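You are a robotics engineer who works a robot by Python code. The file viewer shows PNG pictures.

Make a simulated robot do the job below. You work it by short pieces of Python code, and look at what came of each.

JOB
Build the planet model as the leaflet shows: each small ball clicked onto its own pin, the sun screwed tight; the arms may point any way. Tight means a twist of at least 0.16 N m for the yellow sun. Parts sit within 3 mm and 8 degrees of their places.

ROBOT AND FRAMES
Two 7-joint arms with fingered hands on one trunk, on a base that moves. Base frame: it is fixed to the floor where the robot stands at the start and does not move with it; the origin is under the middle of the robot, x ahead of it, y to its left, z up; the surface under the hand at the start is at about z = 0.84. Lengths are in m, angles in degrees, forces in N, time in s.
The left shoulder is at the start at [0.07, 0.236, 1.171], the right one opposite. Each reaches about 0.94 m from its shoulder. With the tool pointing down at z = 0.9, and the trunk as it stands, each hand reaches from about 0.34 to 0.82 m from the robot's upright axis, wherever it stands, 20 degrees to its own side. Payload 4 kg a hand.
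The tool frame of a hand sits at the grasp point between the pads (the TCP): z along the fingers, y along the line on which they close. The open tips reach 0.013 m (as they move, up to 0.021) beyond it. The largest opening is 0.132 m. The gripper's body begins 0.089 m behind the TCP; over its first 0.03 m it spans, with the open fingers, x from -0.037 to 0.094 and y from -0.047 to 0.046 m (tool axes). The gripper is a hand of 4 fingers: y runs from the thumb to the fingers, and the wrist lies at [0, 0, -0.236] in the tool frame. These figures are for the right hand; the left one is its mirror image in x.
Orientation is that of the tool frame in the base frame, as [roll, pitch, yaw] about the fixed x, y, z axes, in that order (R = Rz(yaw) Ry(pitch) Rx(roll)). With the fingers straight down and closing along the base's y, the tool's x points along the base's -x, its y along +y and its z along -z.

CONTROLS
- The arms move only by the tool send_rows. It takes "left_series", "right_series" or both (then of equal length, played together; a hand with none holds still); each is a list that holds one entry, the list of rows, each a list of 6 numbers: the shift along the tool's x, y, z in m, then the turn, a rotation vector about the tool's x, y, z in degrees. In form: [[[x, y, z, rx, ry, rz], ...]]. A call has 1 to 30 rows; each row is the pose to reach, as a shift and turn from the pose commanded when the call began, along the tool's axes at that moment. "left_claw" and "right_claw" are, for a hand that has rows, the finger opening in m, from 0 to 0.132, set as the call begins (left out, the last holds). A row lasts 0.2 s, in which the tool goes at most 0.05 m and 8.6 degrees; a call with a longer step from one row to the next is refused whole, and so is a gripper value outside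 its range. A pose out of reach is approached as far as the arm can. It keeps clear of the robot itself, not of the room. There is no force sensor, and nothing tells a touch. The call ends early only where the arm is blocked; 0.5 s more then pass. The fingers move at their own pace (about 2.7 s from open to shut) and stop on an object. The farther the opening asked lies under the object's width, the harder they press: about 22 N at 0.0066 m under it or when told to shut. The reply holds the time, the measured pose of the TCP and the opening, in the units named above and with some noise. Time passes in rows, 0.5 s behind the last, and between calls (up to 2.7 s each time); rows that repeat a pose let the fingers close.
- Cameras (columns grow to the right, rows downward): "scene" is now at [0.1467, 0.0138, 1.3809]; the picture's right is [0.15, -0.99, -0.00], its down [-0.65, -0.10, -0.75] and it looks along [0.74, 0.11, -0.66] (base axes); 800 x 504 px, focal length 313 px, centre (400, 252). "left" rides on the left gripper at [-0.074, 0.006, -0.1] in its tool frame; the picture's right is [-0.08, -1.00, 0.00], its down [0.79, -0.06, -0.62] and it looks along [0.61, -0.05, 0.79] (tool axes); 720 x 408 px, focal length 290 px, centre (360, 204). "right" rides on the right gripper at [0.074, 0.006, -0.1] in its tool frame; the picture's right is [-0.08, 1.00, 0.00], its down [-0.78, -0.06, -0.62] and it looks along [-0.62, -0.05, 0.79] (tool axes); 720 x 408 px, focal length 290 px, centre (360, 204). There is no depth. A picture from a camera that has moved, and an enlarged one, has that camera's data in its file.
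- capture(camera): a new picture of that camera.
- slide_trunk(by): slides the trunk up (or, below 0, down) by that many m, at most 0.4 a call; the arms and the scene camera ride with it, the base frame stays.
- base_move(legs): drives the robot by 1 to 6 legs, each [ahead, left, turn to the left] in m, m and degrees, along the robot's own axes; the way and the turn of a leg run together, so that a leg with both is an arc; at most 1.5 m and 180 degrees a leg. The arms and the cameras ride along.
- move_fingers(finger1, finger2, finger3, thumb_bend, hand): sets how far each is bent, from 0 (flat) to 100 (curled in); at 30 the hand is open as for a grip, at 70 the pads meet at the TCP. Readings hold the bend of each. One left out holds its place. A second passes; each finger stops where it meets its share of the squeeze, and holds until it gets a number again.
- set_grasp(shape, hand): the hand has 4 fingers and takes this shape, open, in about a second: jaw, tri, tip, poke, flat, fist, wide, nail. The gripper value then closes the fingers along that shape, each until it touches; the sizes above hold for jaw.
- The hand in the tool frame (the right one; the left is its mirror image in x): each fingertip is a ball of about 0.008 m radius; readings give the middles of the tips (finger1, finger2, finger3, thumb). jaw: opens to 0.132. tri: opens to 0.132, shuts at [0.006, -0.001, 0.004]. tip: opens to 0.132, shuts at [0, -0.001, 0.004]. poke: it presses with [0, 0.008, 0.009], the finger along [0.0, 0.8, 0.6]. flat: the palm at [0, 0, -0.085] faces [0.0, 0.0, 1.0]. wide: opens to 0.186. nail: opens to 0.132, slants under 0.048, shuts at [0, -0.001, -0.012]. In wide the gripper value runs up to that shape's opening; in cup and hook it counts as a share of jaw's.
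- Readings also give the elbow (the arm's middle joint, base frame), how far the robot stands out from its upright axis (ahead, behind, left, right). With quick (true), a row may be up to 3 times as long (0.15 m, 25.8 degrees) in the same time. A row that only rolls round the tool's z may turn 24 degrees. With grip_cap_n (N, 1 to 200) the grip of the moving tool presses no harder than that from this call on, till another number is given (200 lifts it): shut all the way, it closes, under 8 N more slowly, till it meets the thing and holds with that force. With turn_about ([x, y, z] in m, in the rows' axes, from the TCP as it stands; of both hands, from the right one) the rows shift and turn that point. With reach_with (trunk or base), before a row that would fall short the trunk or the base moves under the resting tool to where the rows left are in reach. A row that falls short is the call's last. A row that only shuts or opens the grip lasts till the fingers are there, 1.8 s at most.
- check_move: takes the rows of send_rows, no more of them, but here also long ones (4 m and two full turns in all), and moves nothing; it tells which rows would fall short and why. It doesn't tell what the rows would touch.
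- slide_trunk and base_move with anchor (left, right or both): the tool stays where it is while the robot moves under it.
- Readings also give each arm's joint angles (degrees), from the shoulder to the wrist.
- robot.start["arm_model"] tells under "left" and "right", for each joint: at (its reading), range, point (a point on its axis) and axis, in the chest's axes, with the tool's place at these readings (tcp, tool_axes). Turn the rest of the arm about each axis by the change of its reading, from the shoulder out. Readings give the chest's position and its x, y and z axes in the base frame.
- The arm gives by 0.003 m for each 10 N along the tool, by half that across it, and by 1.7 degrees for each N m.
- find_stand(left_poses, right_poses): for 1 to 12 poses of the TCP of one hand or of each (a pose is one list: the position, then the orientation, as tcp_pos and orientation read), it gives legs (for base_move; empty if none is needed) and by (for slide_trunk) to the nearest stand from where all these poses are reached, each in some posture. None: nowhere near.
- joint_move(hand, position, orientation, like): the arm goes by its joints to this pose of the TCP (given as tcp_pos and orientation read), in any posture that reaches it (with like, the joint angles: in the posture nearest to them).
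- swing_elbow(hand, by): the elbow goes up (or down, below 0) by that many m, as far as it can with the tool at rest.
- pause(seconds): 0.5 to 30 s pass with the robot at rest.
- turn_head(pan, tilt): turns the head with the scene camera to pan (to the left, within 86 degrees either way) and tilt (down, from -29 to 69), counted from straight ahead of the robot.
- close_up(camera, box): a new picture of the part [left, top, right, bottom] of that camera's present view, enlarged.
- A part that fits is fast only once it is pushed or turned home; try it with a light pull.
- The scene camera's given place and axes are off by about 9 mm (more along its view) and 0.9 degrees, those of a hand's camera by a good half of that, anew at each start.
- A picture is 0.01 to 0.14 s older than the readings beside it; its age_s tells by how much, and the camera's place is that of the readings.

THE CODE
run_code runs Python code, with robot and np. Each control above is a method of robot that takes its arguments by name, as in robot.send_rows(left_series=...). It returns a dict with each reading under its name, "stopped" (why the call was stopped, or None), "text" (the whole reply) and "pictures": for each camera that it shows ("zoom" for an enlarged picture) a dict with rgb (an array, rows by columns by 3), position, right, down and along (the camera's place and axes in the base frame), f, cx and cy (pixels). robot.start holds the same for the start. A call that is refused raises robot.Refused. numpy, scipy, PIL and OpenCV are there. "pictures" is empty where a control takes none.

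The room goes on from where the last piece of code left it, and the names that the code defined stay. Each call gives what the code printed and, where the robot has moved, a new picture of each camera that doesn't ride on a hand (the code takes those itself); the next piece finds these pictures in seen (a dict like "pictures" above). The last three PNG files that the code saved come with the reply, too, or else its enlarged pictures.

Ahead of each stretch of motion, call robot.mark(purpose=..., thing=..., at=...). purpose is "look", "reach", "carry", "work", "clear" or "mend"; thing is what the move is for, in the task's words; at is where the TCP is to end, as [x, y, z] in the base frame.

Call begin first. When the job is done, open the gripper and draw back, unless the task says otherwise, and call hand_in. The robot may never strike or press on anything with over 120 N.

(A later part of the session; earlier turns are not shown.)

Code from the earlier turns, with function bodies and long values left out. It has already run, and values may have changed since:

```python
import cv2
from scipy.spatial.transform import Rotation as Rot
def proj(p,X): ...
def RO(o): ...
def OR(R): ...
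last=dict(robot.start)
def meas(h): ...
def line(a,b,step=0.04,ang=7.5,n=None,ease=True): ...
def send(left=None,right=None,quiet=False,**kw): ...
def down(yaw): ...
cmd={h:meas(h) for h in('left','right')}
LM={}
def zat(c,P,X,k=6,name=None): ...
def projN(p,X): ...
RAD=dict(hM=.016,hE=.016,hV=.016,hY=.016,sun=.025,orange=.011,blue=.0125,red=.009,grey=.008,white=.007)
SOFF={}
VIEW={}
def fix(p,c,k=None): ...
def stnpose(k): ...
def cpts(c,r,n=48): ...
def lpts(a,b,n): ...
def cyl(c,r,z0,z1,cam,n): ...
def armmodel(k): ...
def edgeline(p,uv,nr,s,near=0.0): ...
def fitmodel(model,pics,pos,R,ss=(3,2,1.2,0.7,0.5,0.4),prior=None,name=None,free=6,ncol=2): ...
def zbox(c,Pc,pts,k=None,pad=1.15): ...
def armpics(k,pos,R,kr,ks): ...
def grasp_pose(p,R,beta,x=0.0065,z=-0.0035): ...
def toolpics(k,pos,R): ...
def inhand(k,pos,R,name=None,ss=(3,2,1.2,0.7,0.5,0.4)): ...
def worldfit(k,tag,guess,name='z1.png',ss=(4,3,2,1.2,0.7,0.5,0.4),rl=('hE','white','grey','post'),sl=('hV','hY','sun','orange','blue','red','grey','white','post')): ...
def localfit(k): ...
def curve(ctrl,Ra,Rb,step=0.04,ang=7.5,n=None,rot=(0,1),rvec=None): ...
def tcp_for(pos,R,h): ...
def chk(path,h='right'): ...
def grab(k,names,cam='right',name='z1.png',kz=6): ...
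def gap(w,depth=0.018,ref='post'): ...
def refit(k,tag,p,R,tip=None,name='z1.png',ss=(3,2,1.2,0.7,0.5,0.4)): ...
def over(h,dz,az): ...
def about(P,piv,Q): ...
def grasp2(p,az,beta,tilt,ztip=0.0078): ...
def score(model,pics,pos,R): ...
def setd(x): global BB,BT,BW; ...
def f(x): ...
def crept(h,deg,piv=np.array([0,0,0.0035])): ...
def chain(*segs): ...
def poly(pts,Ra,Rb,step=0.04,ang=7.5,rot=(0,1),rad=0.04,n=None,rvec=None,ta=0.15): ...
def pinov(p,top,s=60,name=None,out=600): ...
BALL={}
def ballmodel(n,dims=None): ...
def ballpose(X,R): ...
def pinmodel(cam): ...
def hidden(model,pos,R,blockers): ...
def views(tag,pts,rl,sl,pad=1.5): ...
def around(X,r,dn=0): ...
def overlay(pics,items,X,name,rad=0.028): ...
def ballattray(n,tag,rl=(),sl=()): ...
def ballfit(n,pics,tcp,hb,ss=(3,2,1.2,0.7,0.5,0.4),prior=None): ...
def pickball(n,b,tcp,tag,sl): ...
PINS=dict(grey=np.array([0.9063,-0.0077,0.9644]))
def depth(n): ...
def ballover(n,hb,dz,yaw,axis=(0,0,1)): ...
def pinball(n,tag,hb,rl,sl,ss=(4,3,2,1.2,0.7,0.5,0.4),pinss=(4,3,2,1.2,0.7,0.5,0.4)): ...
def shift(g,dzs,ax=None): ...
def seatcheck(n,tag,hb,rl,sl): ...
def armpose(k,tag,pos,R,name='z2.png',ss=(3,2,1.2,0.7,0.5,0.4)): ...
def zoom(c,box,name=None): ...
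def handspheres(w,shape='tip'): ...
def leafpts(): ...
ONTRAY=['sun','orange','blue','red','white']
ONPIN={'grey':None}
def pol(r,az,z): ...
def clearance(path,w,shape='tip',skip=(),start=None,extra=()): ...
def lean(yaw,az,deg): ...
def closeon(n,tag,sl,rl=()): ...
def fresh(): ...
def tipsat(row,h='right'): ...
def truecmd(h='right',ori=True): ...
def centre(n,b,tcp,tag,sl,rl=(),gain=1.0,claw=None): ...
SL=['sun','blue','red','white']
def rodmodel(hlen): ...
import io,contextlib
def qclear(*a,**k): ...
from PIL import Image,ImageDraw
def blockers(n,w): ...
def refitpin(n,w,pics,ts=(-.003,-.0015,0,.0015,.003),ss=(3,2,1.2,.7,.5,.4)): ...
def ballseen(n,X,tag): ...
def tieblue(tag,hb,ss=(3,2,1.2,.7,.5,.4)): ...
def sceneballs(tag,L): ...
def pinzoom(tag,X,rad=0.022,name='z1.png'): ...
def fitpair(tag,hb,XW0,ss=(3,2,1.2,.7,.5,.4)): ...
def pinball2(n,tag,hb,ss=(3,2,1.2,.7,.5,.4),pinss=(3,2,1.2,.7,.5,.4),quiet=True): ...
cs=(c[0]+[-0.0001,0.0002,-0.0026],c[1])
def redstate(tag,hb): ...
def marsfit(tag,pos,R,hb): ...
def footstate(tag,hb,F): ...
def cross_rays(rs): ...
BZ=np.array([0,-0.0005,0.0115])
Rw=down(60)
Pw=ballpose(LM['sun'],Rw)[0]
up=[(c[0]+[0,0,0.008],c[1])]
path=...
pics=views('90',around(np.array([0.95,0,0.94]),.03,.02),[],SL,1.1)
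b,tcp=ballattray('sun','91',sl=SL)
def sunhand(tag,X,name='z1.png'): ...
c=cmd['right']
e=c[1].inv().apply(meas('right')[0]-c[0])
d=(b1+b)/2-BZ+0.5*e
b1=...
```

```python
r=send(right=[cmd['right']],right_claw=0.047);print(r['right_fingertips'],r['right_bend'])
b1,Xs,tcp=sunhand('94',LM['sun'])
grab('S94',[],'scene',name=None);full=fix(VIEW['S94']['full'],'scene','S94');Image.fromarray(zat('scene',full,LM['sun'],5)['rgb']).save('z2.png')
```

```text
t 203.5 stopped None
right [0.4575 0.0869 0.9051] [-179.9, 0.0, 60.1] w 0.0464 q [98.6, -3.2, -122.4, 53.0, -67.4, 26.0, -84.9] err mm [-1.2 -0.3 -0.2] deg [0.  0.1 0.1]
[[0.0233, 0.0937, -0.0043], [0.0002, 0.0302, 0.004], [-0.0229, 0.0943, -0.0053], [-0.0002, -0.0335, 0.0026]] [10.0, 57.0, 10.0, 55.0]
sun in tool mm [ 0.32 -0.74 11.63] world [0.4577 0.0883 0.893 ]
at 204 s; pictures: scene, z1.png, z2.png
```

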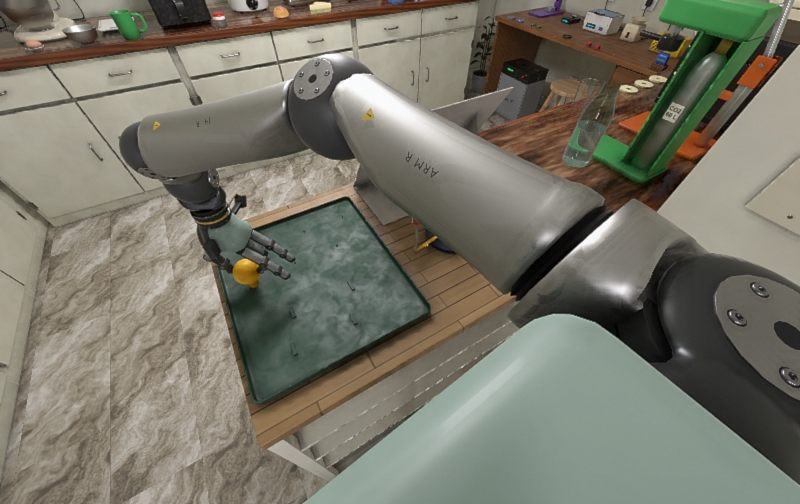

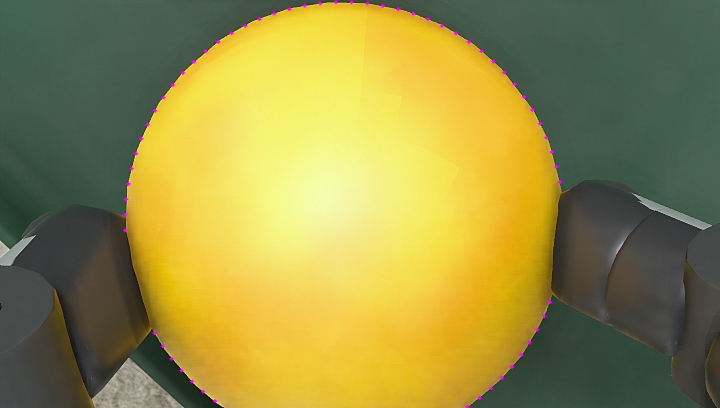

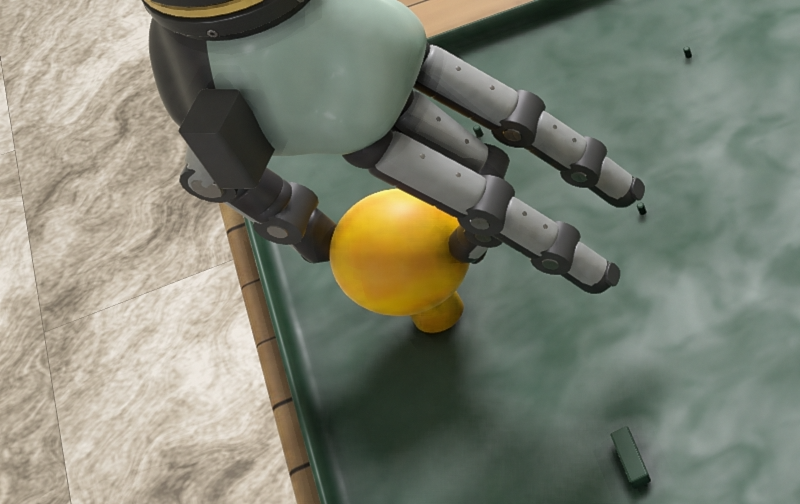

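```python
ONTRAY.remove('sun');SL.remove('sun')
c=cmd['right'];hb=(b1,c[1].inv());POST=np.array([0.9507,0.0006,0.950]);PINS['sun']=POST
P=ballover('sun',hb,0.011,down(60));del PINS['sun'];print(P[0],OR(P[1]))
up=[(c[0]+[0,0,d],c[1]) for d in(0.004,0.013,0.028)]
path=up+poly([up[-1][0],c[0]+[0.01,0,0.08],[0.75,0.01,1.08],P[0]+[0,0,0.058],P[0]],c[1],P[1],rad=0.045,ta=0.12)
cl=clearance(path[1:],0.048,start=path[0])
S_=np.array([p+R.apply(hb[0]) for a,b_ in zip(path,path[1:]) for p,R in line(a,b_,n=6,ease=False)])
dm={n:round(1e3*min((np.linalg.norm(S_-(PINS[n]+[0,0,depth(n)]),axis=1)-RAD['sun']).min(),(np.linalg.norm(S_-[0,0,.04]-(PINS[n]+[0,0,depth(n)]),axis=1)-.0135).min())-1e3*RAD[n]) for n in PINS};print(dm)
if chk(path) and cl>0.006 and min(dm.values())>6:
    robot.mark(purpose='carry',thing='yellow sun',at=list(np.round(P[0],3)))
    send(right=path,right_claw=0.0)
    print(last['right_fingertips'],last['right_bend'])
    tp,tR=meas('right');X=tp+tR.apply(hb[0])
    pics=views('95',around(X,RAD['sun']+.004)+around(POST-[0,0,.015],.02,.01),[],[],1.1)
    for k,p in enumerate(pics): Image.fromarray(p['rgb']).save(f'z{k+1}.png')
```

```text
[ 0.9512 -0.      1.0203] [180.   0.  60.]
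clear mm (row, sphere): {'orange': (29, 18, 20), 'grey': (29, 18, 6), 'pin grey': (47, 18, 6), 'pin orange': (51, 18, 20), 'blue': (51, 18, 6)}
{'grey': 19, 'orange': 33, 'blue': 51, 'white': 44, 'red': 35}
20 rows: every row is in reach
t 208.6 stopped None
right [0.951  0.0001 1.0201] [179.9, -0.1, 60.1] w 0.0441 q [135.2, 60.4, -143.7, 89.5, -77.5, 20.5, -122.6] err mm [-0.2  0.1 -0.2] deg [ 0.  -0.1  0.1]
[[0.0223, 0.0774, 0.0026], [0.0002, 0.0302, 0.004], [-0.022, 0.0763, 0.0039], [-0.0005, -0.0322, 0.0027]] [27.0, 57.0, 27.0, 56.0]
R95 0 marks, cost 0.0 [0. 0. 0.] [0. 0. 0.]
S95 0 marks, cost 0.0 [0. 0. 0.] [0. 0. 0.]
at 209 s; pictures: scene, z1.png, z2.png
```

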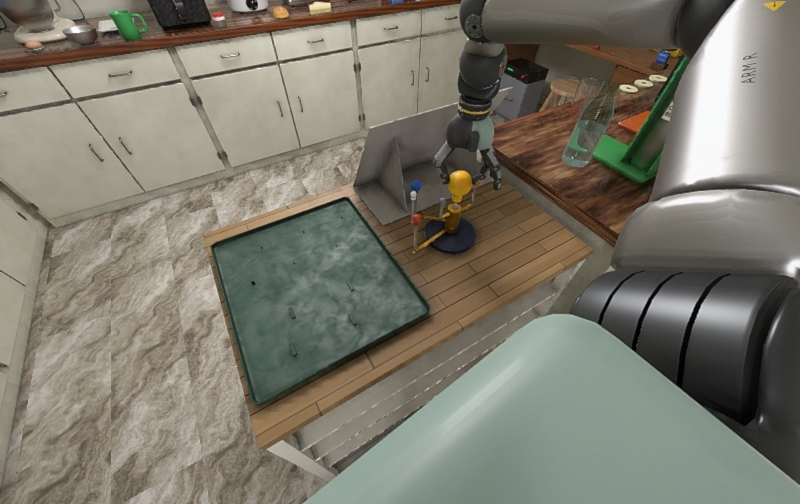

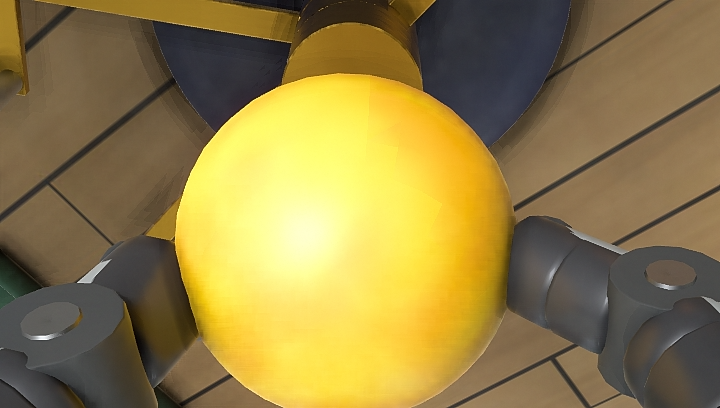

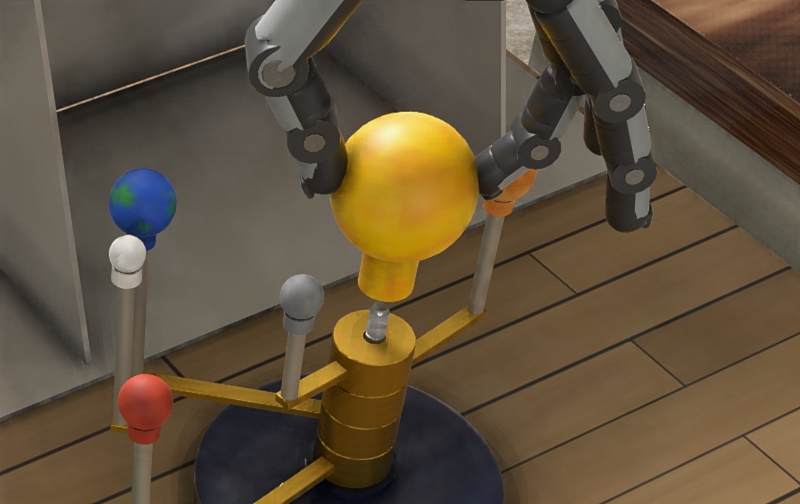

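```python
def postmodel(cam):
    c=np.zeros(3);E=cyl(c,.004,-.012,-.002,cam,12)+[cpts([0,0,0],.0028,20),cpts([0,0,-.0156],.0168,72)]+cyl(c,.017,-.080,-.020,cam,20)
    return np.vstack([e[0] for e in E]),np.vstack([e[1] for e in E])
def sunblock(w):
    a=w[1].apply([0,0,-1]);return [(w[0],RAD['sun']+.0006)]+[(w[0]+a*d,.0113) for d in(.028,.033,.037)]+[(w[0]+a*.0445+[.008*np.cos(t),.008*np.sin(t),0],.004) for t in np.arange(0,6.28,.35)]
def sunpost(tag,hb,POST,ss=(3,2,1.2,.7,.5,.4),post=True):
    tp,tR=meas('right');X=tp+tR.apply(hb[0])
    pics=views(tag,around(X,RAD['sun']+.004)+around(POST-[0,0,.03],.02,.03),[],[],1.05);tcp=stnpose('R'+tag)
    with contextlib.redirect_stdout(io.StringIO()):
        C=[ballfit('sun',[p],tcp,hb,ss=ss,prior=[.01]*3+([.001]*3 if k==0 else [.05,.05,.001]))[0][0] for k,p in enumerate(pics)]
    d=(C[1]-pics[1]['position']);d/=np.linalg.norm(d);dl=C[1]-C[0];dl-=d*(dl@d)
    print(' hand camera shifted mm',np.round(dl*1e3,2));pics[0]=dict(pics[0],position=pics[0]['position']+dl);tcp=(tcp[0]+dl,tcp[1])
    w,h,m=ballfit('sun',pics,tcp,hb,ss=ss[1:]);mouth=w[0]+w[1].apply([0,0,-depth('sun')]);bl=sunblock(w);I=RO([0,0,0]);pos,R=POST,I
    if post: pos,R=fitmodel(hidden(postmodel,POST,I,bl),pics,POST,I,ss=ss,prior=[.004,.004,.002,.01,.01,.001])
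    ims=[]
    for p in pics:
        im=p['rgb'].copy()
        for mm,a,b_ in((m,*w),(hidden(postmodel,pos,R,bl),pos,R)):
            P_,_=mm(b_.inv().apply(p['position']-a))
            for u in projN(p,b_.apply(P_)+a):cv2.circle(im,(int(u[0]*16-8),int(u[1]*16-8)),14,(255,0,255),-1,cv2.LINE_AA,4)
        ims.append(im)
    Image.fromarray(ims[0]).save('z1.png');u,v=proj(pics[1],POST+[0,0,.008]);Image.fromarray(ims[1]).crop((int(u-130),int(v-190),int(u+130),int(v+110))).resize((780,900),Image.BICUBIC).save('z2.png')
    print(' post',pos,'mouth minus post top mm',np.round((mouth-pos)*1e3,2),'centre over it',np.round((w[0]-pos)*1e3,2),'TCP',np.round((tcp[0]-pos)*1e3,2),' seen-cmd mm',np.round((tcp[0]-cmd['right'][0])*1e3,1))
    return w,h,tcp,mouth-pos,pos,pics
w,hb,tcp,g,pos,pics=sunpost('96',hb,POST)
```

```text
R96 0 marks, cost 0.0 [0. 0. 0.] [0. 0. 0.]
S96 0 marks, cost 0.0 [0. 0. 0.] [0. 0. 0.]
 hand camera shifted mm [ 0.92 -0.74  0.12]
fit [0.9521 0.0006 1.0077] rpy [-0.03  0.4   0.11] inl 159 / 173 sd mm [0.02 0.02 0.03] deg [0.13 0.13 0.06]
 ball in hand mm [ 0.62 -0.27 12.11] axis tilt [-0.3 -0.4] | world tilt [0.4 0. ]
fit [0.9505 0.     0.9492] rpy [ 0.32 -0.33 -0.  ] inl 179 / 202 sd mm [0.04 0.04 0.05] deg [0.12 0.11 0.06]
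 post [0.9505 0.     0.9492] mouth minus post top mm [ 1.27  0.61 10.75] centre over it [ 1.6   0.64 58.4 ] TCP [ 1.5  -0.05 70.51]  seen-cmd mm [ 0.8  0.  -0.5]
at 209 s; pictures: z1.png, z2.png
```

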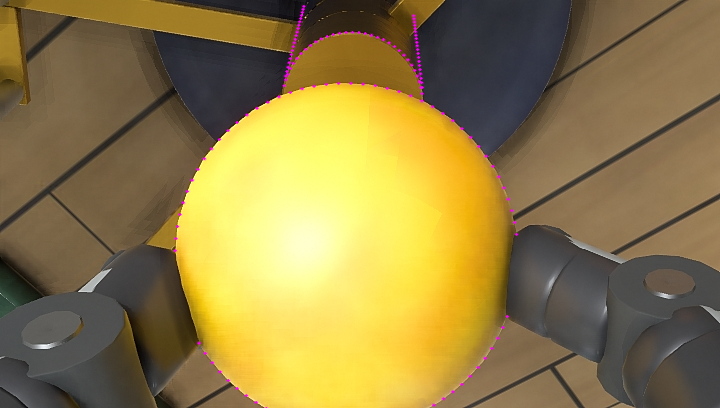

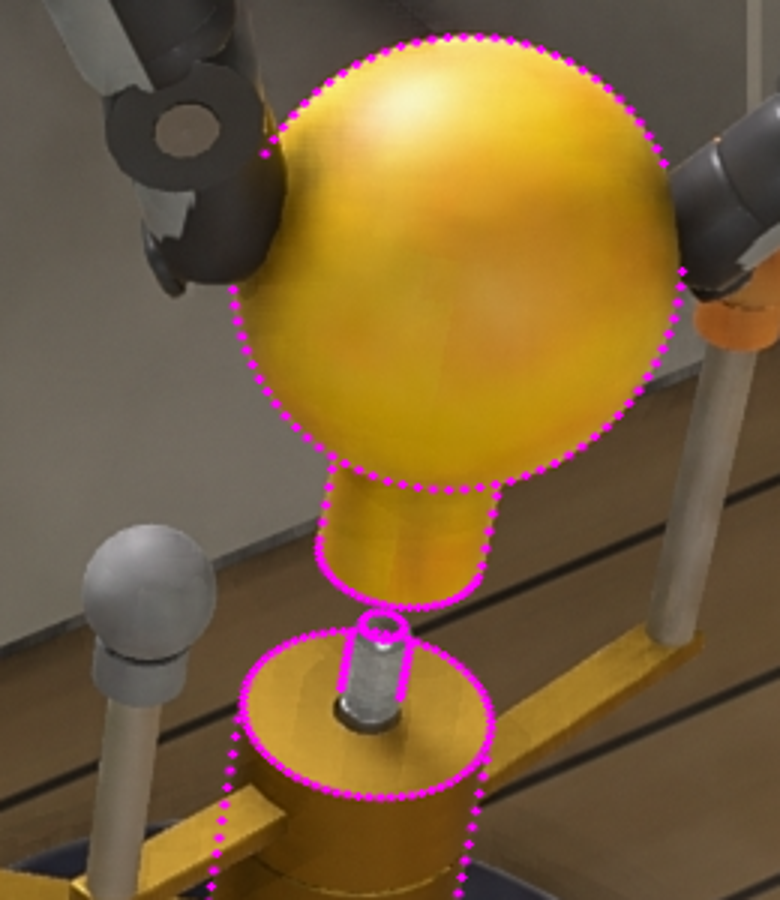

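```python
POST=pos
send(right=shift(g*[1.1,.8,1],[0.007,0.0035,0.0012]))
w,hb,tcp,g,pos,pics=sunpost('97',hb,POST)
```

```text
t 209.5 stopped None
right [ 0.9514 -0.0028  1.0098] [179.9, 0.0, 60.1] w 0.0441 q [134.3, 61.0, -143.7, 90.1, -76.7, 19.7, -122.1] err mm [ 1.6 -2.3 -0.9] deg [-0.  -0.1  0.1]
R97 0 marks, cost 0.0 [0. 0. 0.] [0. 0. 0.]
S97 0 marks, cost 0.0 [0. 0. 0.] [0. 0. 0.]
 hand camera shifted mm [0.34 0.45 0.74]
fit [ 0.9518 -0.0005  0.998 ] rpy [0.01 0.32 0.08] inl 162 / 169 sd mm [0.02 0.02 0.03] deg [0.14 0.14 0.06]
 ball in hand mm [ 0.63 -0.27 12.12] axis tilt [-0.2 -0.4] | world tilt [ 0.3 -0. ]
fit [0.9507 0.0003 0.9488] rpy [ 0.21 -0.38 -0.  ] inl 143 / 160 sd mm [0.04 0.04 0.06] deg [0.14 0.11 0.06]
 post [0.9507 0.0003 0.9488] mouth minus post top mm [ 0.84 -0.75  1.47] centre over it [ 1.1  -0.76 49.12] TCP [ 1.   -1.43 61.24]  seen-cmd mm [ 2.  -0.6 -0.7]
at 210 s; pictures: scene, z1.png, z2.png
```

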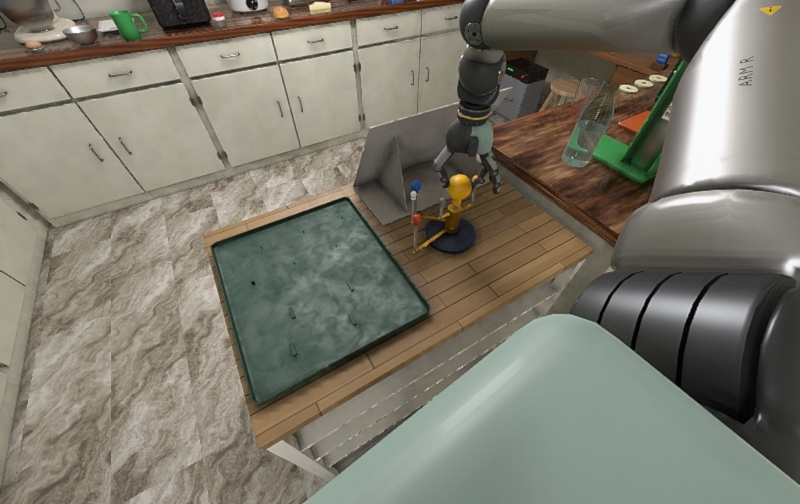

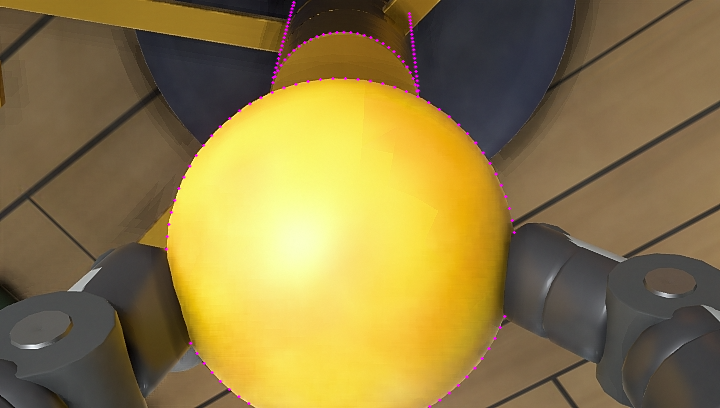

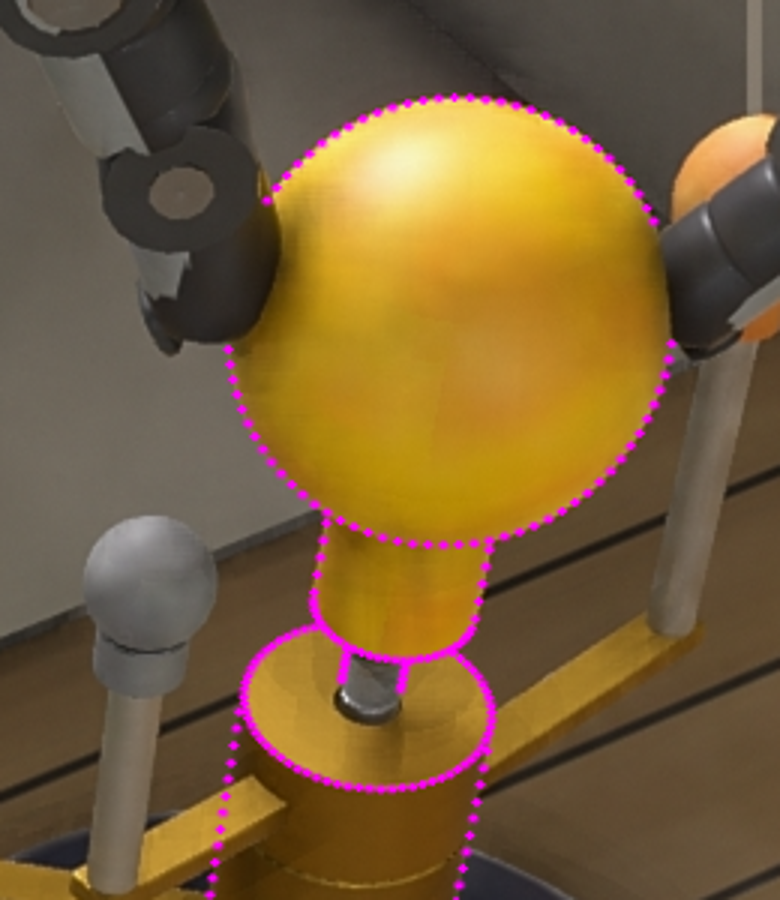

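```python
send(right=shift(g*[.55,.4,1],[0.0,-0.0017,-0.0035]))
w,hb,tcp,g,pos,pics=sunpost('98',hb,POST)
```

```text
t 210.4 stopped None
right [0.9499 0.0001 1.0057] [179.8, 0.0, 60.1] w 0.0441 q [133.4, 60.6, -143.5, 89.7, -76.0, 19.6, -122.0] err mm [ 0.6  0.3 -0.1] deg [-0.1 -0.2  0.1]
R98 0 marks, cost 0.0 [0. 0. 0.] [0. 0. 0.]
S98 0 marks, cost 0.0 [0. 0. 0.] [0. 0. 0.]
 hand camera shifted mm [ 0.68 -0.39  0.23]
fit [0.951  0.0011 0.9935] rpy [-0.43  0.5   0.11] inl 160 / 169 sd mm [0.02 0.02 0.03] deg [0.14 0.13 0.06]
 ball in hand mm [ 0.54 -0.23 12.12] axis tilt [-0.7 -0.3] | world tilt [0.5 0.4]
fit [0.9507 0.0002 0.9488] rpy [ 0.32 -0.54 -0.  ] inl 120 / 140 sd mm [0.05 0.05 0.06] deg [0.15 0.12 0.06]
 post [0.9507 0.0002 0.9488] mouth minus post top mm [-0.05  0.54 -2.91] centre over it [ 0.37  0.9  44.74] TCP [ 0.27  0.33 56.86]  seen-cmd mm [ 1.6  0.8 -0.1]
at 210 s; pictures: scene, z1.png, z2.png
```

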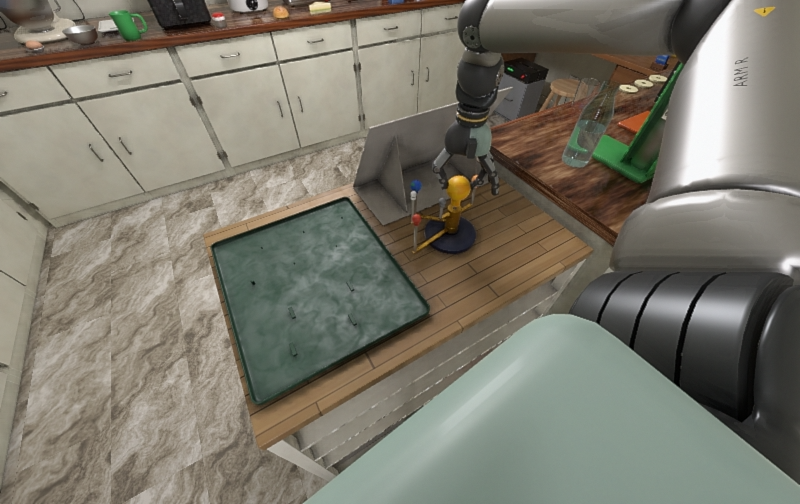

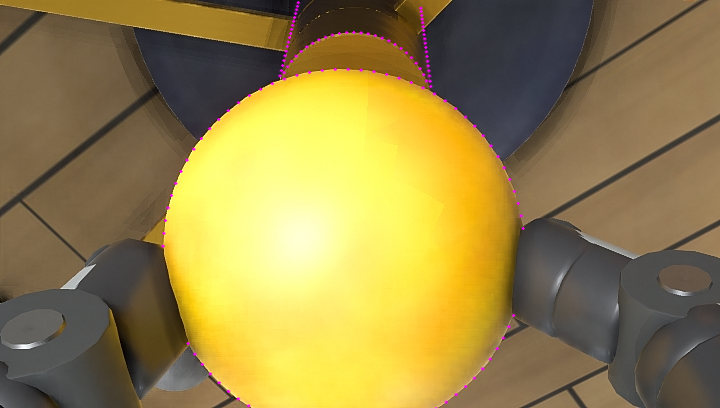

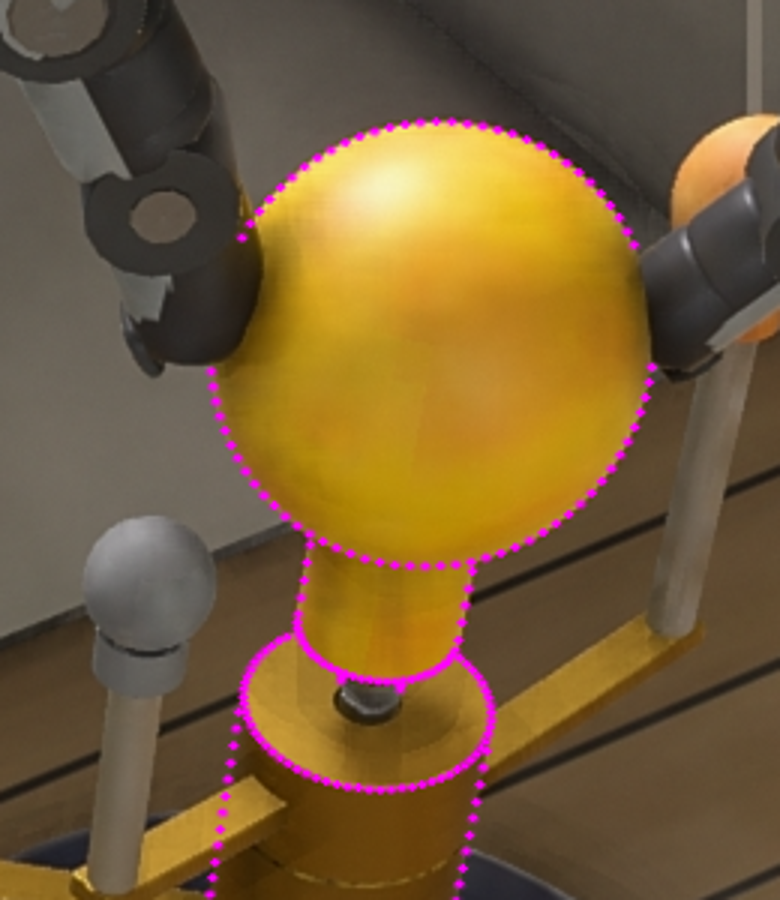

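```python
c=cmd['right']
send(right=[(c[0]+[-0.0002,-0.0004,d],c[1]) for d in(-0.002,-0.004)])
w,hb,tcp,g,pos,pics=sunpost('99',hb,POST)
```

```text
t 211.2 stopped None
right [ 0.9496 -0.      1.0023] [179.9, 0.0, 60.1] w 0.044 q [131.9, 61.6, -141.2, 89.7, -77.1, 18.4, -122.3] err mm [0.5 0.6 0.5] deg [-0.  -0.1  0.1]
R99 0 marks, cost 0.0 [0. 0. 0.] [0. 0. 0.]
S99 0 marks, cost 0.0 [0. 0. 0.] [0. 0. 0.]
 hand camera shifted mm [ 0.89 -0.8   0.02]
fit [0.9504 0.0005 0.9904] rpy [-0.19  0.29  0.07] inl 156 / 167 sd mm [0.02 0.02 0.04] deg [0.14 0.13 0.06]
 ball in hand mm [ 0.57 -0.19 12.17] axis tilt [-0.3 -0.2] | world tilt [0.3 0.2]
fit [ 0.9503 -0.      0.9492] rpy [ 0.21 -0.45 -0.  ] inl 125 / 141 sd mm [0.04 0.04 0.06] deg [0.13 0.12 0.06]
 post [ 0.9503 -0.      0.9492] mouth minus post top mm [-0.1   0.35 -6.51] centre over it [ 0.15  0.5  41.14] TCP [ 0.01 -0.07 53.32]  seen-cmd mm [1.2 0.5 0.8]
at 211 s; pictures: scene, z1.png, z2.png
```

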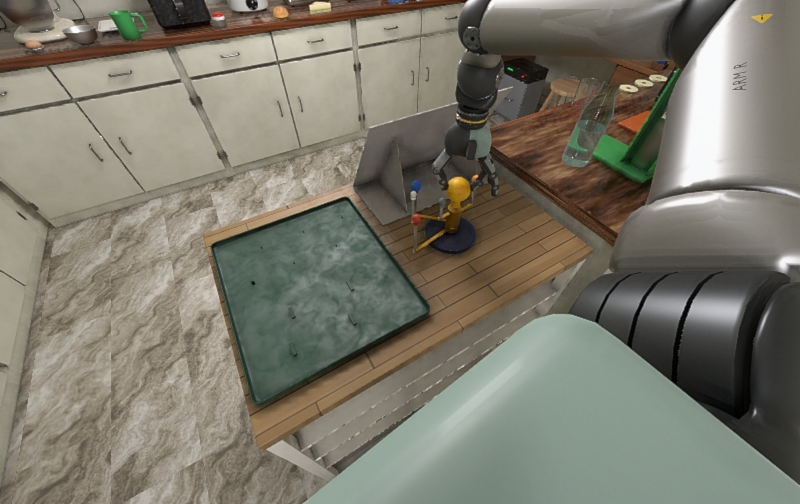

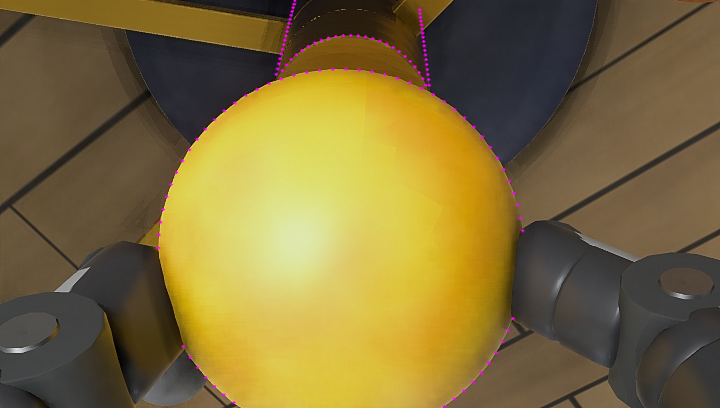

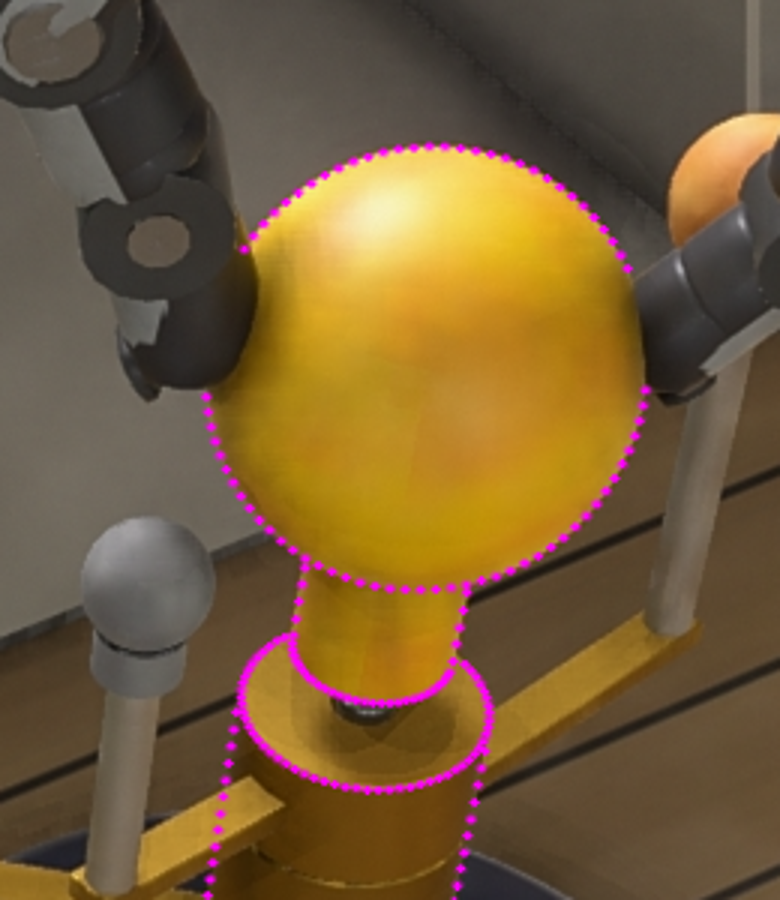

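```python
c=cmd['right']
send(right=[(c[0]+[0,-0.0001,d],c[1]) for d in(-0.002,-0.004)])
w,hb,tcp,g,pos,pics=sunpost('100',hb,POST)
```

```text
t 211.8 stopped None
right [ 0.949  -0.0015  1.0008] [179.9, -0.2, 60.1] w 0.044 q [131.5, 61.6, -141.1, 89.9, -76.7, 18.1, -122.0] err mm [-0.1 -0.8  3. ] deg [ 0.1 -0.2  0.1]
R100 0 marks, cost 0.0 [0. 0. 0.] [0. 0. 0.]
S100 0 marks, cost 0.0 [0. 0. 0.] [0. 0. 0.]
 hand camera shifted mm [ 0.22 -0.55 -0.32]
fit [ 0.9503 -0.0006  0.9885] rpy [ 0.14 -0.3   0.15] inl 164 / 171 sd mm [0.02 0.02 0.03] deg [0.13 0.12 0.06]
 ball in hand mm [ 0.66  0.08 11.94] axis tilt [0.1 0.1] | world tilt [-0.3 -0.1]
fit [ 0.9501 -0.0004  0.9496] rpy [ 0.15 -0.38 -0.  ] inl 121 / 136 sd mm [0.05 0.04 0.06] deg [0.13 0.12 0.06]
 post [ 0.9501 -0.0004  0.9496] mouth minus post top mm [ 0.44 -0.08 -8.74] centre over it [ 0.19 -0.2  38.92] TCP [-0.25 -0.75 50.86]  seen-cmd mm [ 0.7 -0.4  2.6]
at 212 s; pictures: scene, z1.png, z2.png
```

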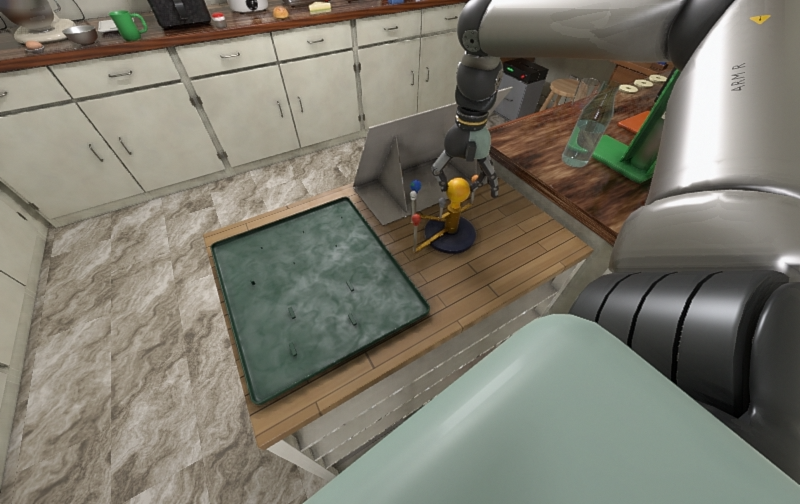

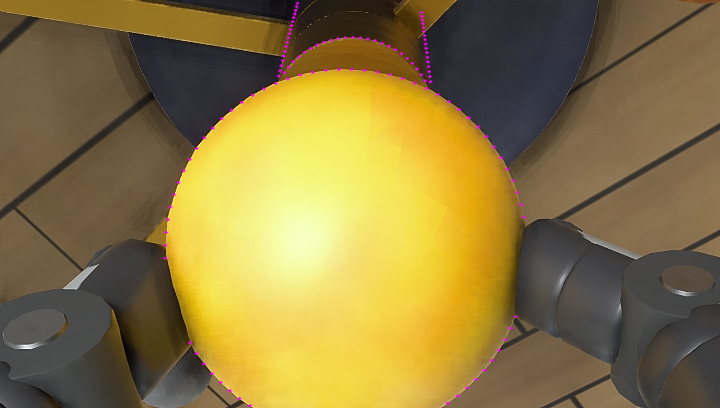

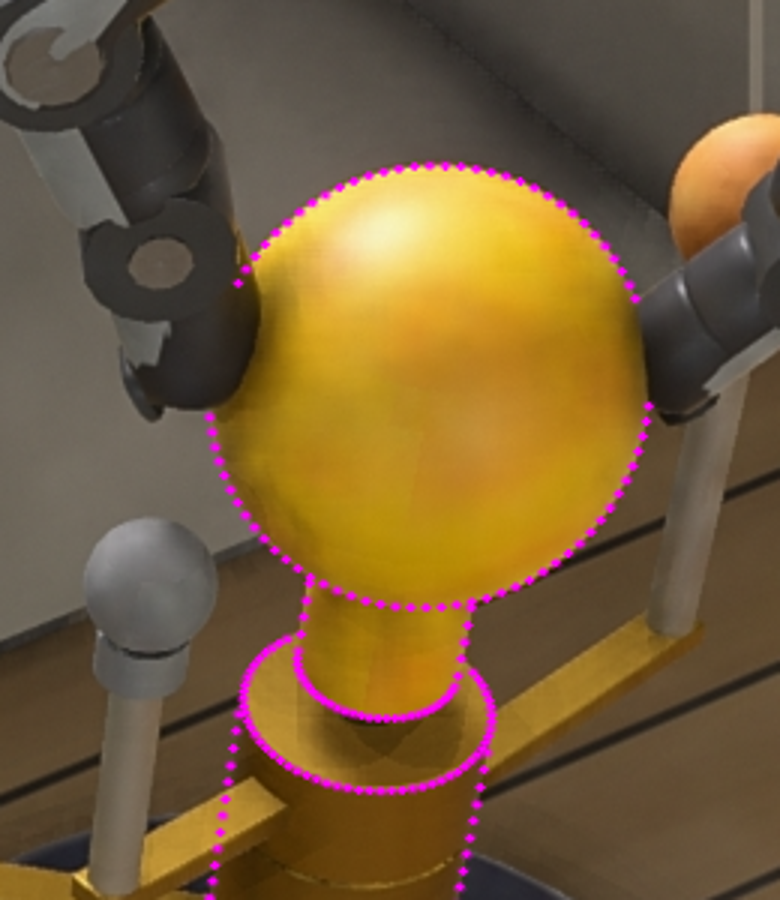

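```python
POST=np.array([0.9503,-0.0001,0.9494])
for n in('grey','orange','white','blue','red'): ballseen(n,PINS[n]+[0,0,depth(n)],'S100')
def handspheres(w,shape='tip'):
    y=w/2;S=[((.08,.006,-.108),.025),((.05,0,-.12),.016),((0,0,-.125),.05),((0,0,-.19),.045),((0,0,-.236),.055),((-.04,0,-.105),.022)]
    k=max(0,1-w/0.16)
    S+=[((0,-y-.01,.003),.0105),((0,-y-.01-.016*k,-.016),.013),((0,-y-.012-.032*k,-.045),.014),((0,-.03,-.085),.015)]
    for x in((0,) if shape=='tip' else(-.023,0,.023)):
        S+=[((x,y+.008,.0045),.009),((x,y+.008+.016*k,-.012),.011),((x,y+.01+.03*k,-.04),.012),((x,.035,-.085),.012)]
    if shape=='tip':
        for x in(-.023,.023):S+=[((x,.077,.004),.009),((x,.103,-.012),.009),((x,.092,-.003),.009),((x,.075,-.025),.011),((x,.066,-.048),.012),((x,.04,-.085),.012)]
    return np.array([s[0] for s in S]),np.array([s[1] for s in S])
def sweep(z,yaws,w=0.045):
    C,rr=handspheres(w);row=[]
    for y in yaws:
        X=np.r_[POST[:2],z]+down(y).apply(C);D={n:(np.linalg.norm(X-(PINS[n]+[0,0,depth(n)]),axis=1)-rr-RAD[n]).min() for n in PINS};n=min(D,key=D.get);row.append(f'{n[0]}{D[n]*1e3:3.0f}')
    print(f'{z:.3f}',' '.join(row))
Y=list(range(105,-240,-15));print('     ',' '.join(f'{y:4d}' for y in Y))
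for z_ in(0.996,0.999,1.002,1.005,1.008,1.011,1.014):sweep(z_,Y)
c=cmd['right']
print(robot.check_move(right_series=[[[0,0,0,0,0,a] for a in range(20,181,20)]])['text'][:200])
```

```text
grey off the expected place, mm right/down [-1.21 -1.05] 93
orange off the expected place, mm right/down [1.39 0.44] 59
white off the expected place, mm right/down [0.57 1.56] 104
blue off the expected place, mm right/down [0.24 1.36] 115
red off the expected place, mm right/down [0.67 0.71] 120
       105   90   75   60   45   30   15    0  -15  -30  -45  -60  -75  -90 -105 -120 -135 -150 -165 -180 -195 -210 -225
0.996 g  2 o -5 o  0 g 14 g 21 g 29 g 36 g 35 g 28 g 21 g 13 g  7 g  3 g  4 w  5 b -6 b  5 b -6 b  8 b 28 g 28 g 20 o  4
0.999 g  4 o -3 o  2 g 15 g 23 g 30 g 37 g 36 g 29 g 22 g 15 g  9 g  5 g  6 b  7 b -3 b  7 b -3 b  9 b 28 g 29 g 21 o  5
1.002 o  6 o -1 o  3 g 17 g 24 g 31 g 38 g 37 g 30 g 23 g 16 g 11 g  8 g  8 b  8 b -0 b  9 b  0 b 11 b 29 g 30 o 22 o  6
1.005 o  8 o  1 o  5 g 19 g 25 g 33 g 39 g 38 g 32 g 25 g 18 g 13 g 10 g 10 b 10 b  3 b 11 b  3 b 12 b 30 g 31 o 23 o  8
1.008 o 10 o  4 o  8 g 21 g 27 g 34 g 41 g 39 g 33 g 26 g 20 g 15 g 13 g 13 b 12 b  6 b 13 b  6 b 14 b 31 g 33 o 25 o 10
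1.011 o 12 o  6 o 10 o 23 g 29 g 36 g 42 g 41 g 35 g 28 g 22 g 18 g 15 g 15 b 14 b  8 b 16 b  8 b 15 b 32 g 34 o 26 o 12
1.014 o 14 o  9 o 12 o 24 g 31 g 37 g 44 g 42 g 36 g 30 g 25 g 20 g 18 g 18 b 16 b 11 b 18 b 10 b 17 b 34 g 36 o 28 o 15
every row is in reach
right fingertips at the last pose, as now bent (base frame): [[0.87, 0.018, 0.995], [0.924, 0.014, 0.993], [0.894, 0.057, 0.994], [0.977, -0.017, 0.995]]
at 212 s; pictures: scene, 1460_zoom.png, 1461_zoom.png, 1462_zoom.png
```

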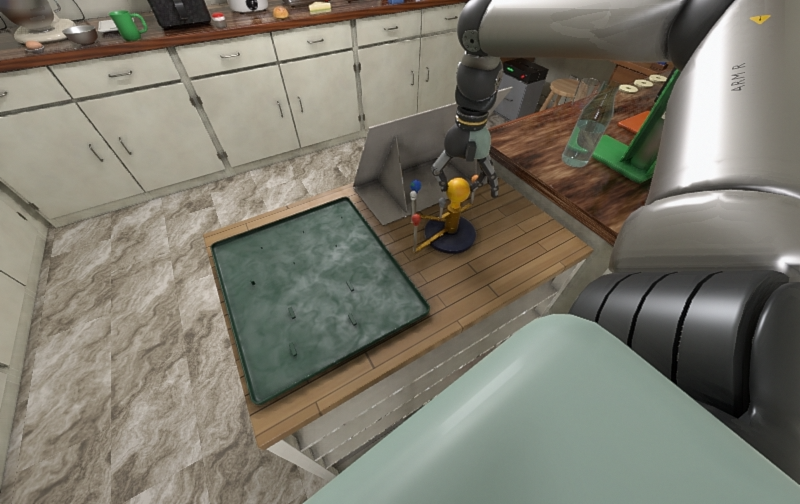

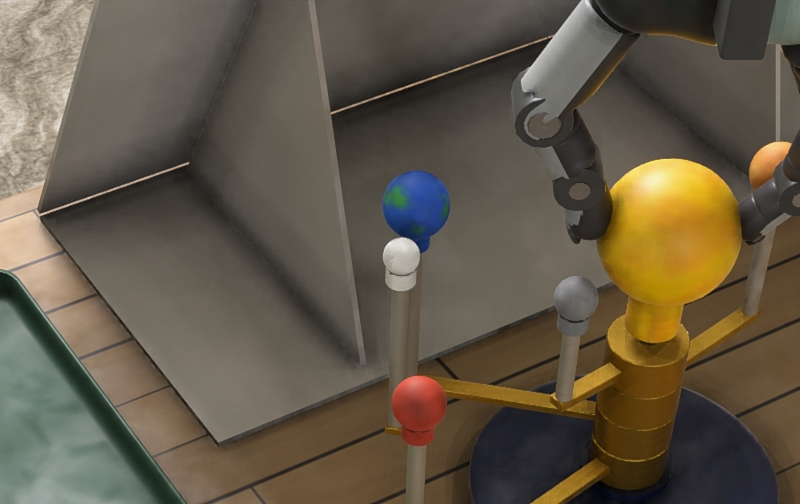

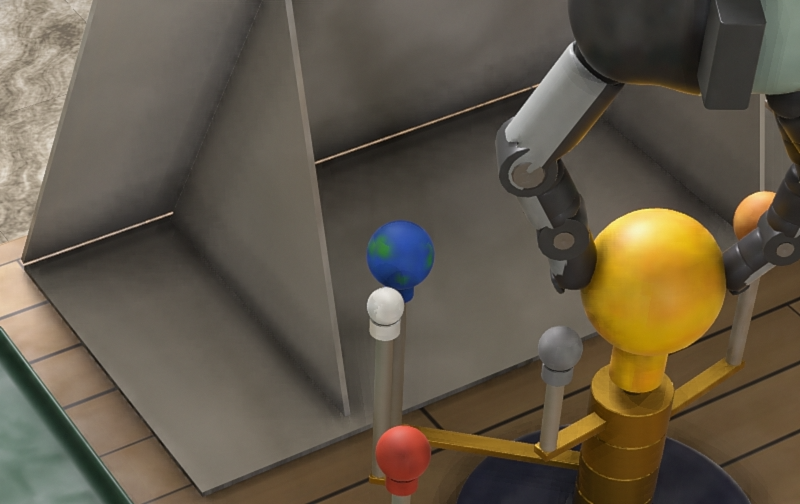

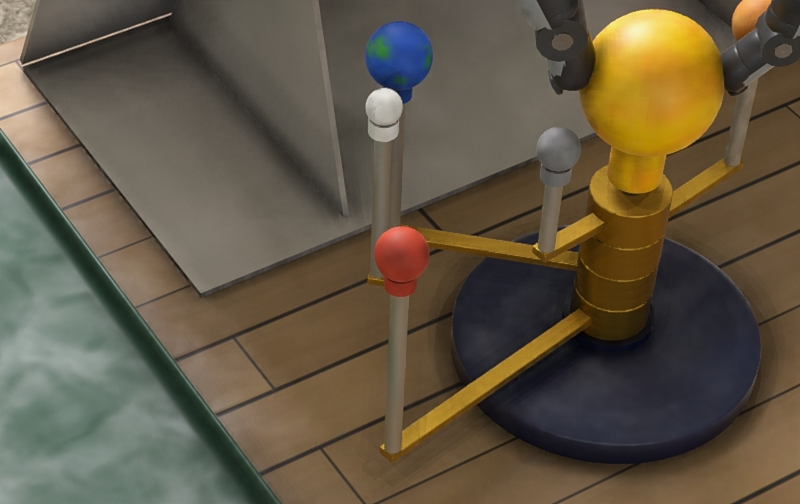

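```python
def roll(deg,step=20,dz=0.0):
    """eased pure rolls about the tool's z; positive is clockwise from above"""
    c=cmd['right'];n=max(2,int(np.ceil(abs(deg)/step*1.22)));t=np.arange(1,n+1)/n;ta=.18;v=1/(1-ta)
    t=np.where(t<ta,v*t*t/(2*ta),np.where(t>1-ta,1-v*(1-t)**2/(2*ta),v*(t-ta/2)))
    return [(c[0]+[0,0,dz*s],c[1]*Rot.from_euler('z',deg*s,degrees=True)) for s in t]
robot.mark(purpose='work',thing='yellow sun',at=[0.950,0.0,1.0])
send(right=roll(160))
TURN=160
w,hb,tcp,g,pos,pics=sunpost('101',hb,POST)
```

```text
t 214.3 stopped None
right [0.9491 0.0013 1.0008] [179.6, 0.0, -100.0] w 0.0439 q [122.0, 65.2, -125.8, 87.4, -84.1, 13.3, 35.1] err mm [-0.  2.  3.] deg [0.1 0.4 0. ]
R101 0 marks, cost 0.0 [0. 0. 0.] [0. 0. 0.]
S101 0 marks, cost 0.0 [0. 0. 0.] [0. 0. 0.]
 hand camera shifted mm [ 0.63 -0.99 -0.38]
fit [ 0.9504 -0.0003  0.9876] rpy [  -0.19    0.23 -160.08] inl 169 / 178 sd mm [0.02 0.03 0.05] deg [0.13 0.13 0.06]
 ball in hand mm [ 0.44 -0.15 12.16] axis tilt [-0.3 -0.5] | world tilt [-0.1 -0.3]
fit [ 0.9499 -0.0005  0.9498] rpy [-0.04 -0.01  0.  ] inl 117 / 135 sd mm [0.06 0.06 0.12] deg [0.12 0.08 0.06]
 post [ 0.9499 -0.0005  0.9498] mouth minus post top mm [ 0.6   0.35 -9.79] centre over it [ 0.47  0.14 37.87] TCP [ 0.49  0.59 50.03]  seen-cmd mm [1.3 0.9 2. ]
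at 214 s; pictures: scene, z1.png, z2.png
```

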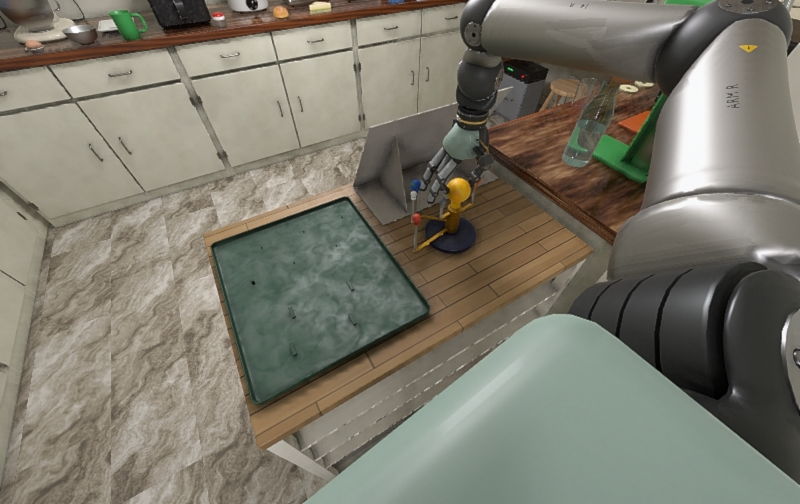

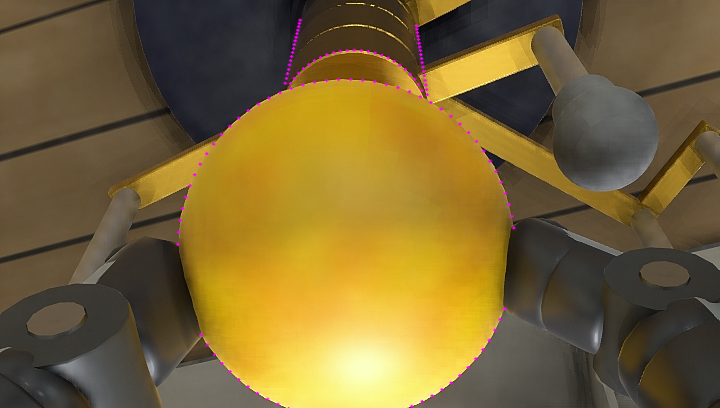

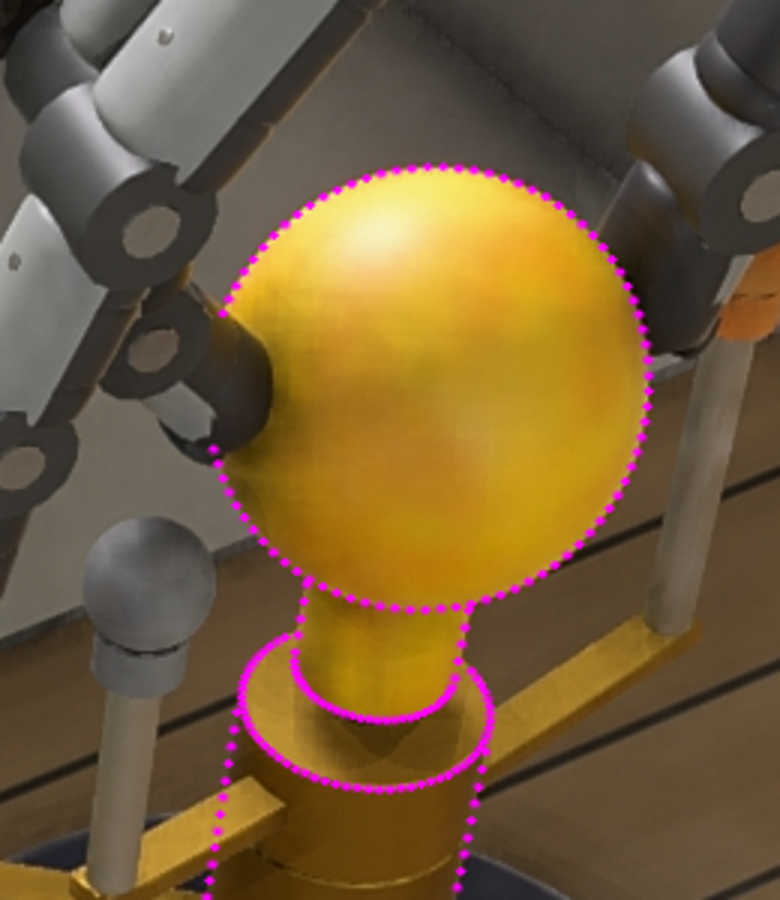

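```python
def sunheight(tag,Xs):
    """scene camera alone: the sun's middle over the top hub's face"""
    grab(tag,[],'scene',name=None);SOFF.pop(tag,None);full=fix(VIEW[tag]['full'],'scene',tag);p=fix(zat('scene',full,POST+[0,0,.012],6),'scene',tag);I=RO([0,0,0])
    tp,tR=meas('right');tips=[(tp+tR.apply(t),.012) for t in last['right_fingertips']]
    with contextlib.redirect_stdout(io.StringIO()):
        hub=lambda cam:cpts([0,0,-.0156],.0168,90)
        pos,_=fitmodel(hidden(hub,POST,I,sunblock((Xs,I))),[p],POST,I,ss=(2,1.2,.7,.5,.4),prior=[.004,.004,1e-6,1e-5,1e-5,1e-5])
        X0=np.r_[pos[:2],Xs[2]]
        X,R=fitmodel(hidden(ballmodel('sun'),X0,I,tips),[p],X0,I,ss=(3,2,1.2,.7,.5,.4),prior=[.004,.004,.004,1e-4,1e-4,1e-5])
    o=p['position'];d=X-o;n=np.r_[(pos-o)[:2],0];X=o+d*((pos-o)@n)/(d@n)
    gap=X[2]-BALL['sun'][2]-(pos[2]-.0156)
    u,v=proj(p,POST+[0,0,.012]);Image.fromarray(p['rgb']).save('z2.png')
    print(f'turned {TURN}: gap under the collar {gap*1e3:.2f} mm, sun',X,'axis',pos);return X,gap,pos,p
LOGS=[]
Xs,gap,pos,p_=sunheight('S102',w[0]);LOGS.append((TURN,gap))
c=cmd['right']
send(right=[(c[0]+[0,0,0.002],c[1])],right_claw=0.062,quiet=True);print(last['right_fingertips'],last['time'] if 'time' in last else '')
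print({k:v for k,v in last.items() if k not in('text','pictures') and 'right' in k})
```

```text
turned 160: gap under the collar 6.75 mm, sun [ 0.9504 -0.0004  0.9878] axis [ 0.9502 -0.0002  0.9494]
[[0.0223, 0.0774, 0.0026], [-0.0001, 0.0325, 0.0064], [-0.022, 0.0763, 0.0039], [-0.0001, -0.0344, 0.0028]] 
{'right_tcp_pos': [0.9493, -0.0, 1.0], 'right_orientation': [179.6, -0.1, -100.0], 'right_gripper_width': 0.0474, 'right_shape': 'tip', 'right_bend': [27.0, 55.0, 27.0, 55.0], 'right_fingertips': [[0.0223, 0.0774, 0.0026], [-0.0001, 0.0325, 0.0064], [-0.022, 0.0763, 0.0039], [-0.0001, -0.0344, 0.0028]], 'right_joint angles': [122.2, 65.3, -125.7, 87.7, -84.5, 13.3, 35.1], 'right_elbow': [1.0189, -0.2794, 1.334], "right joints allow a turn about the tool's z of": [130.0, -210.0], 'right hand out of reach, approached as far as the arm can': 'row 3 (row 3: joint 3, 5 at its end (1 is at the shoulder); short by 0.002 m and 4.0 degrees)'}
at 215 s; pictures: scene, z2.png
```

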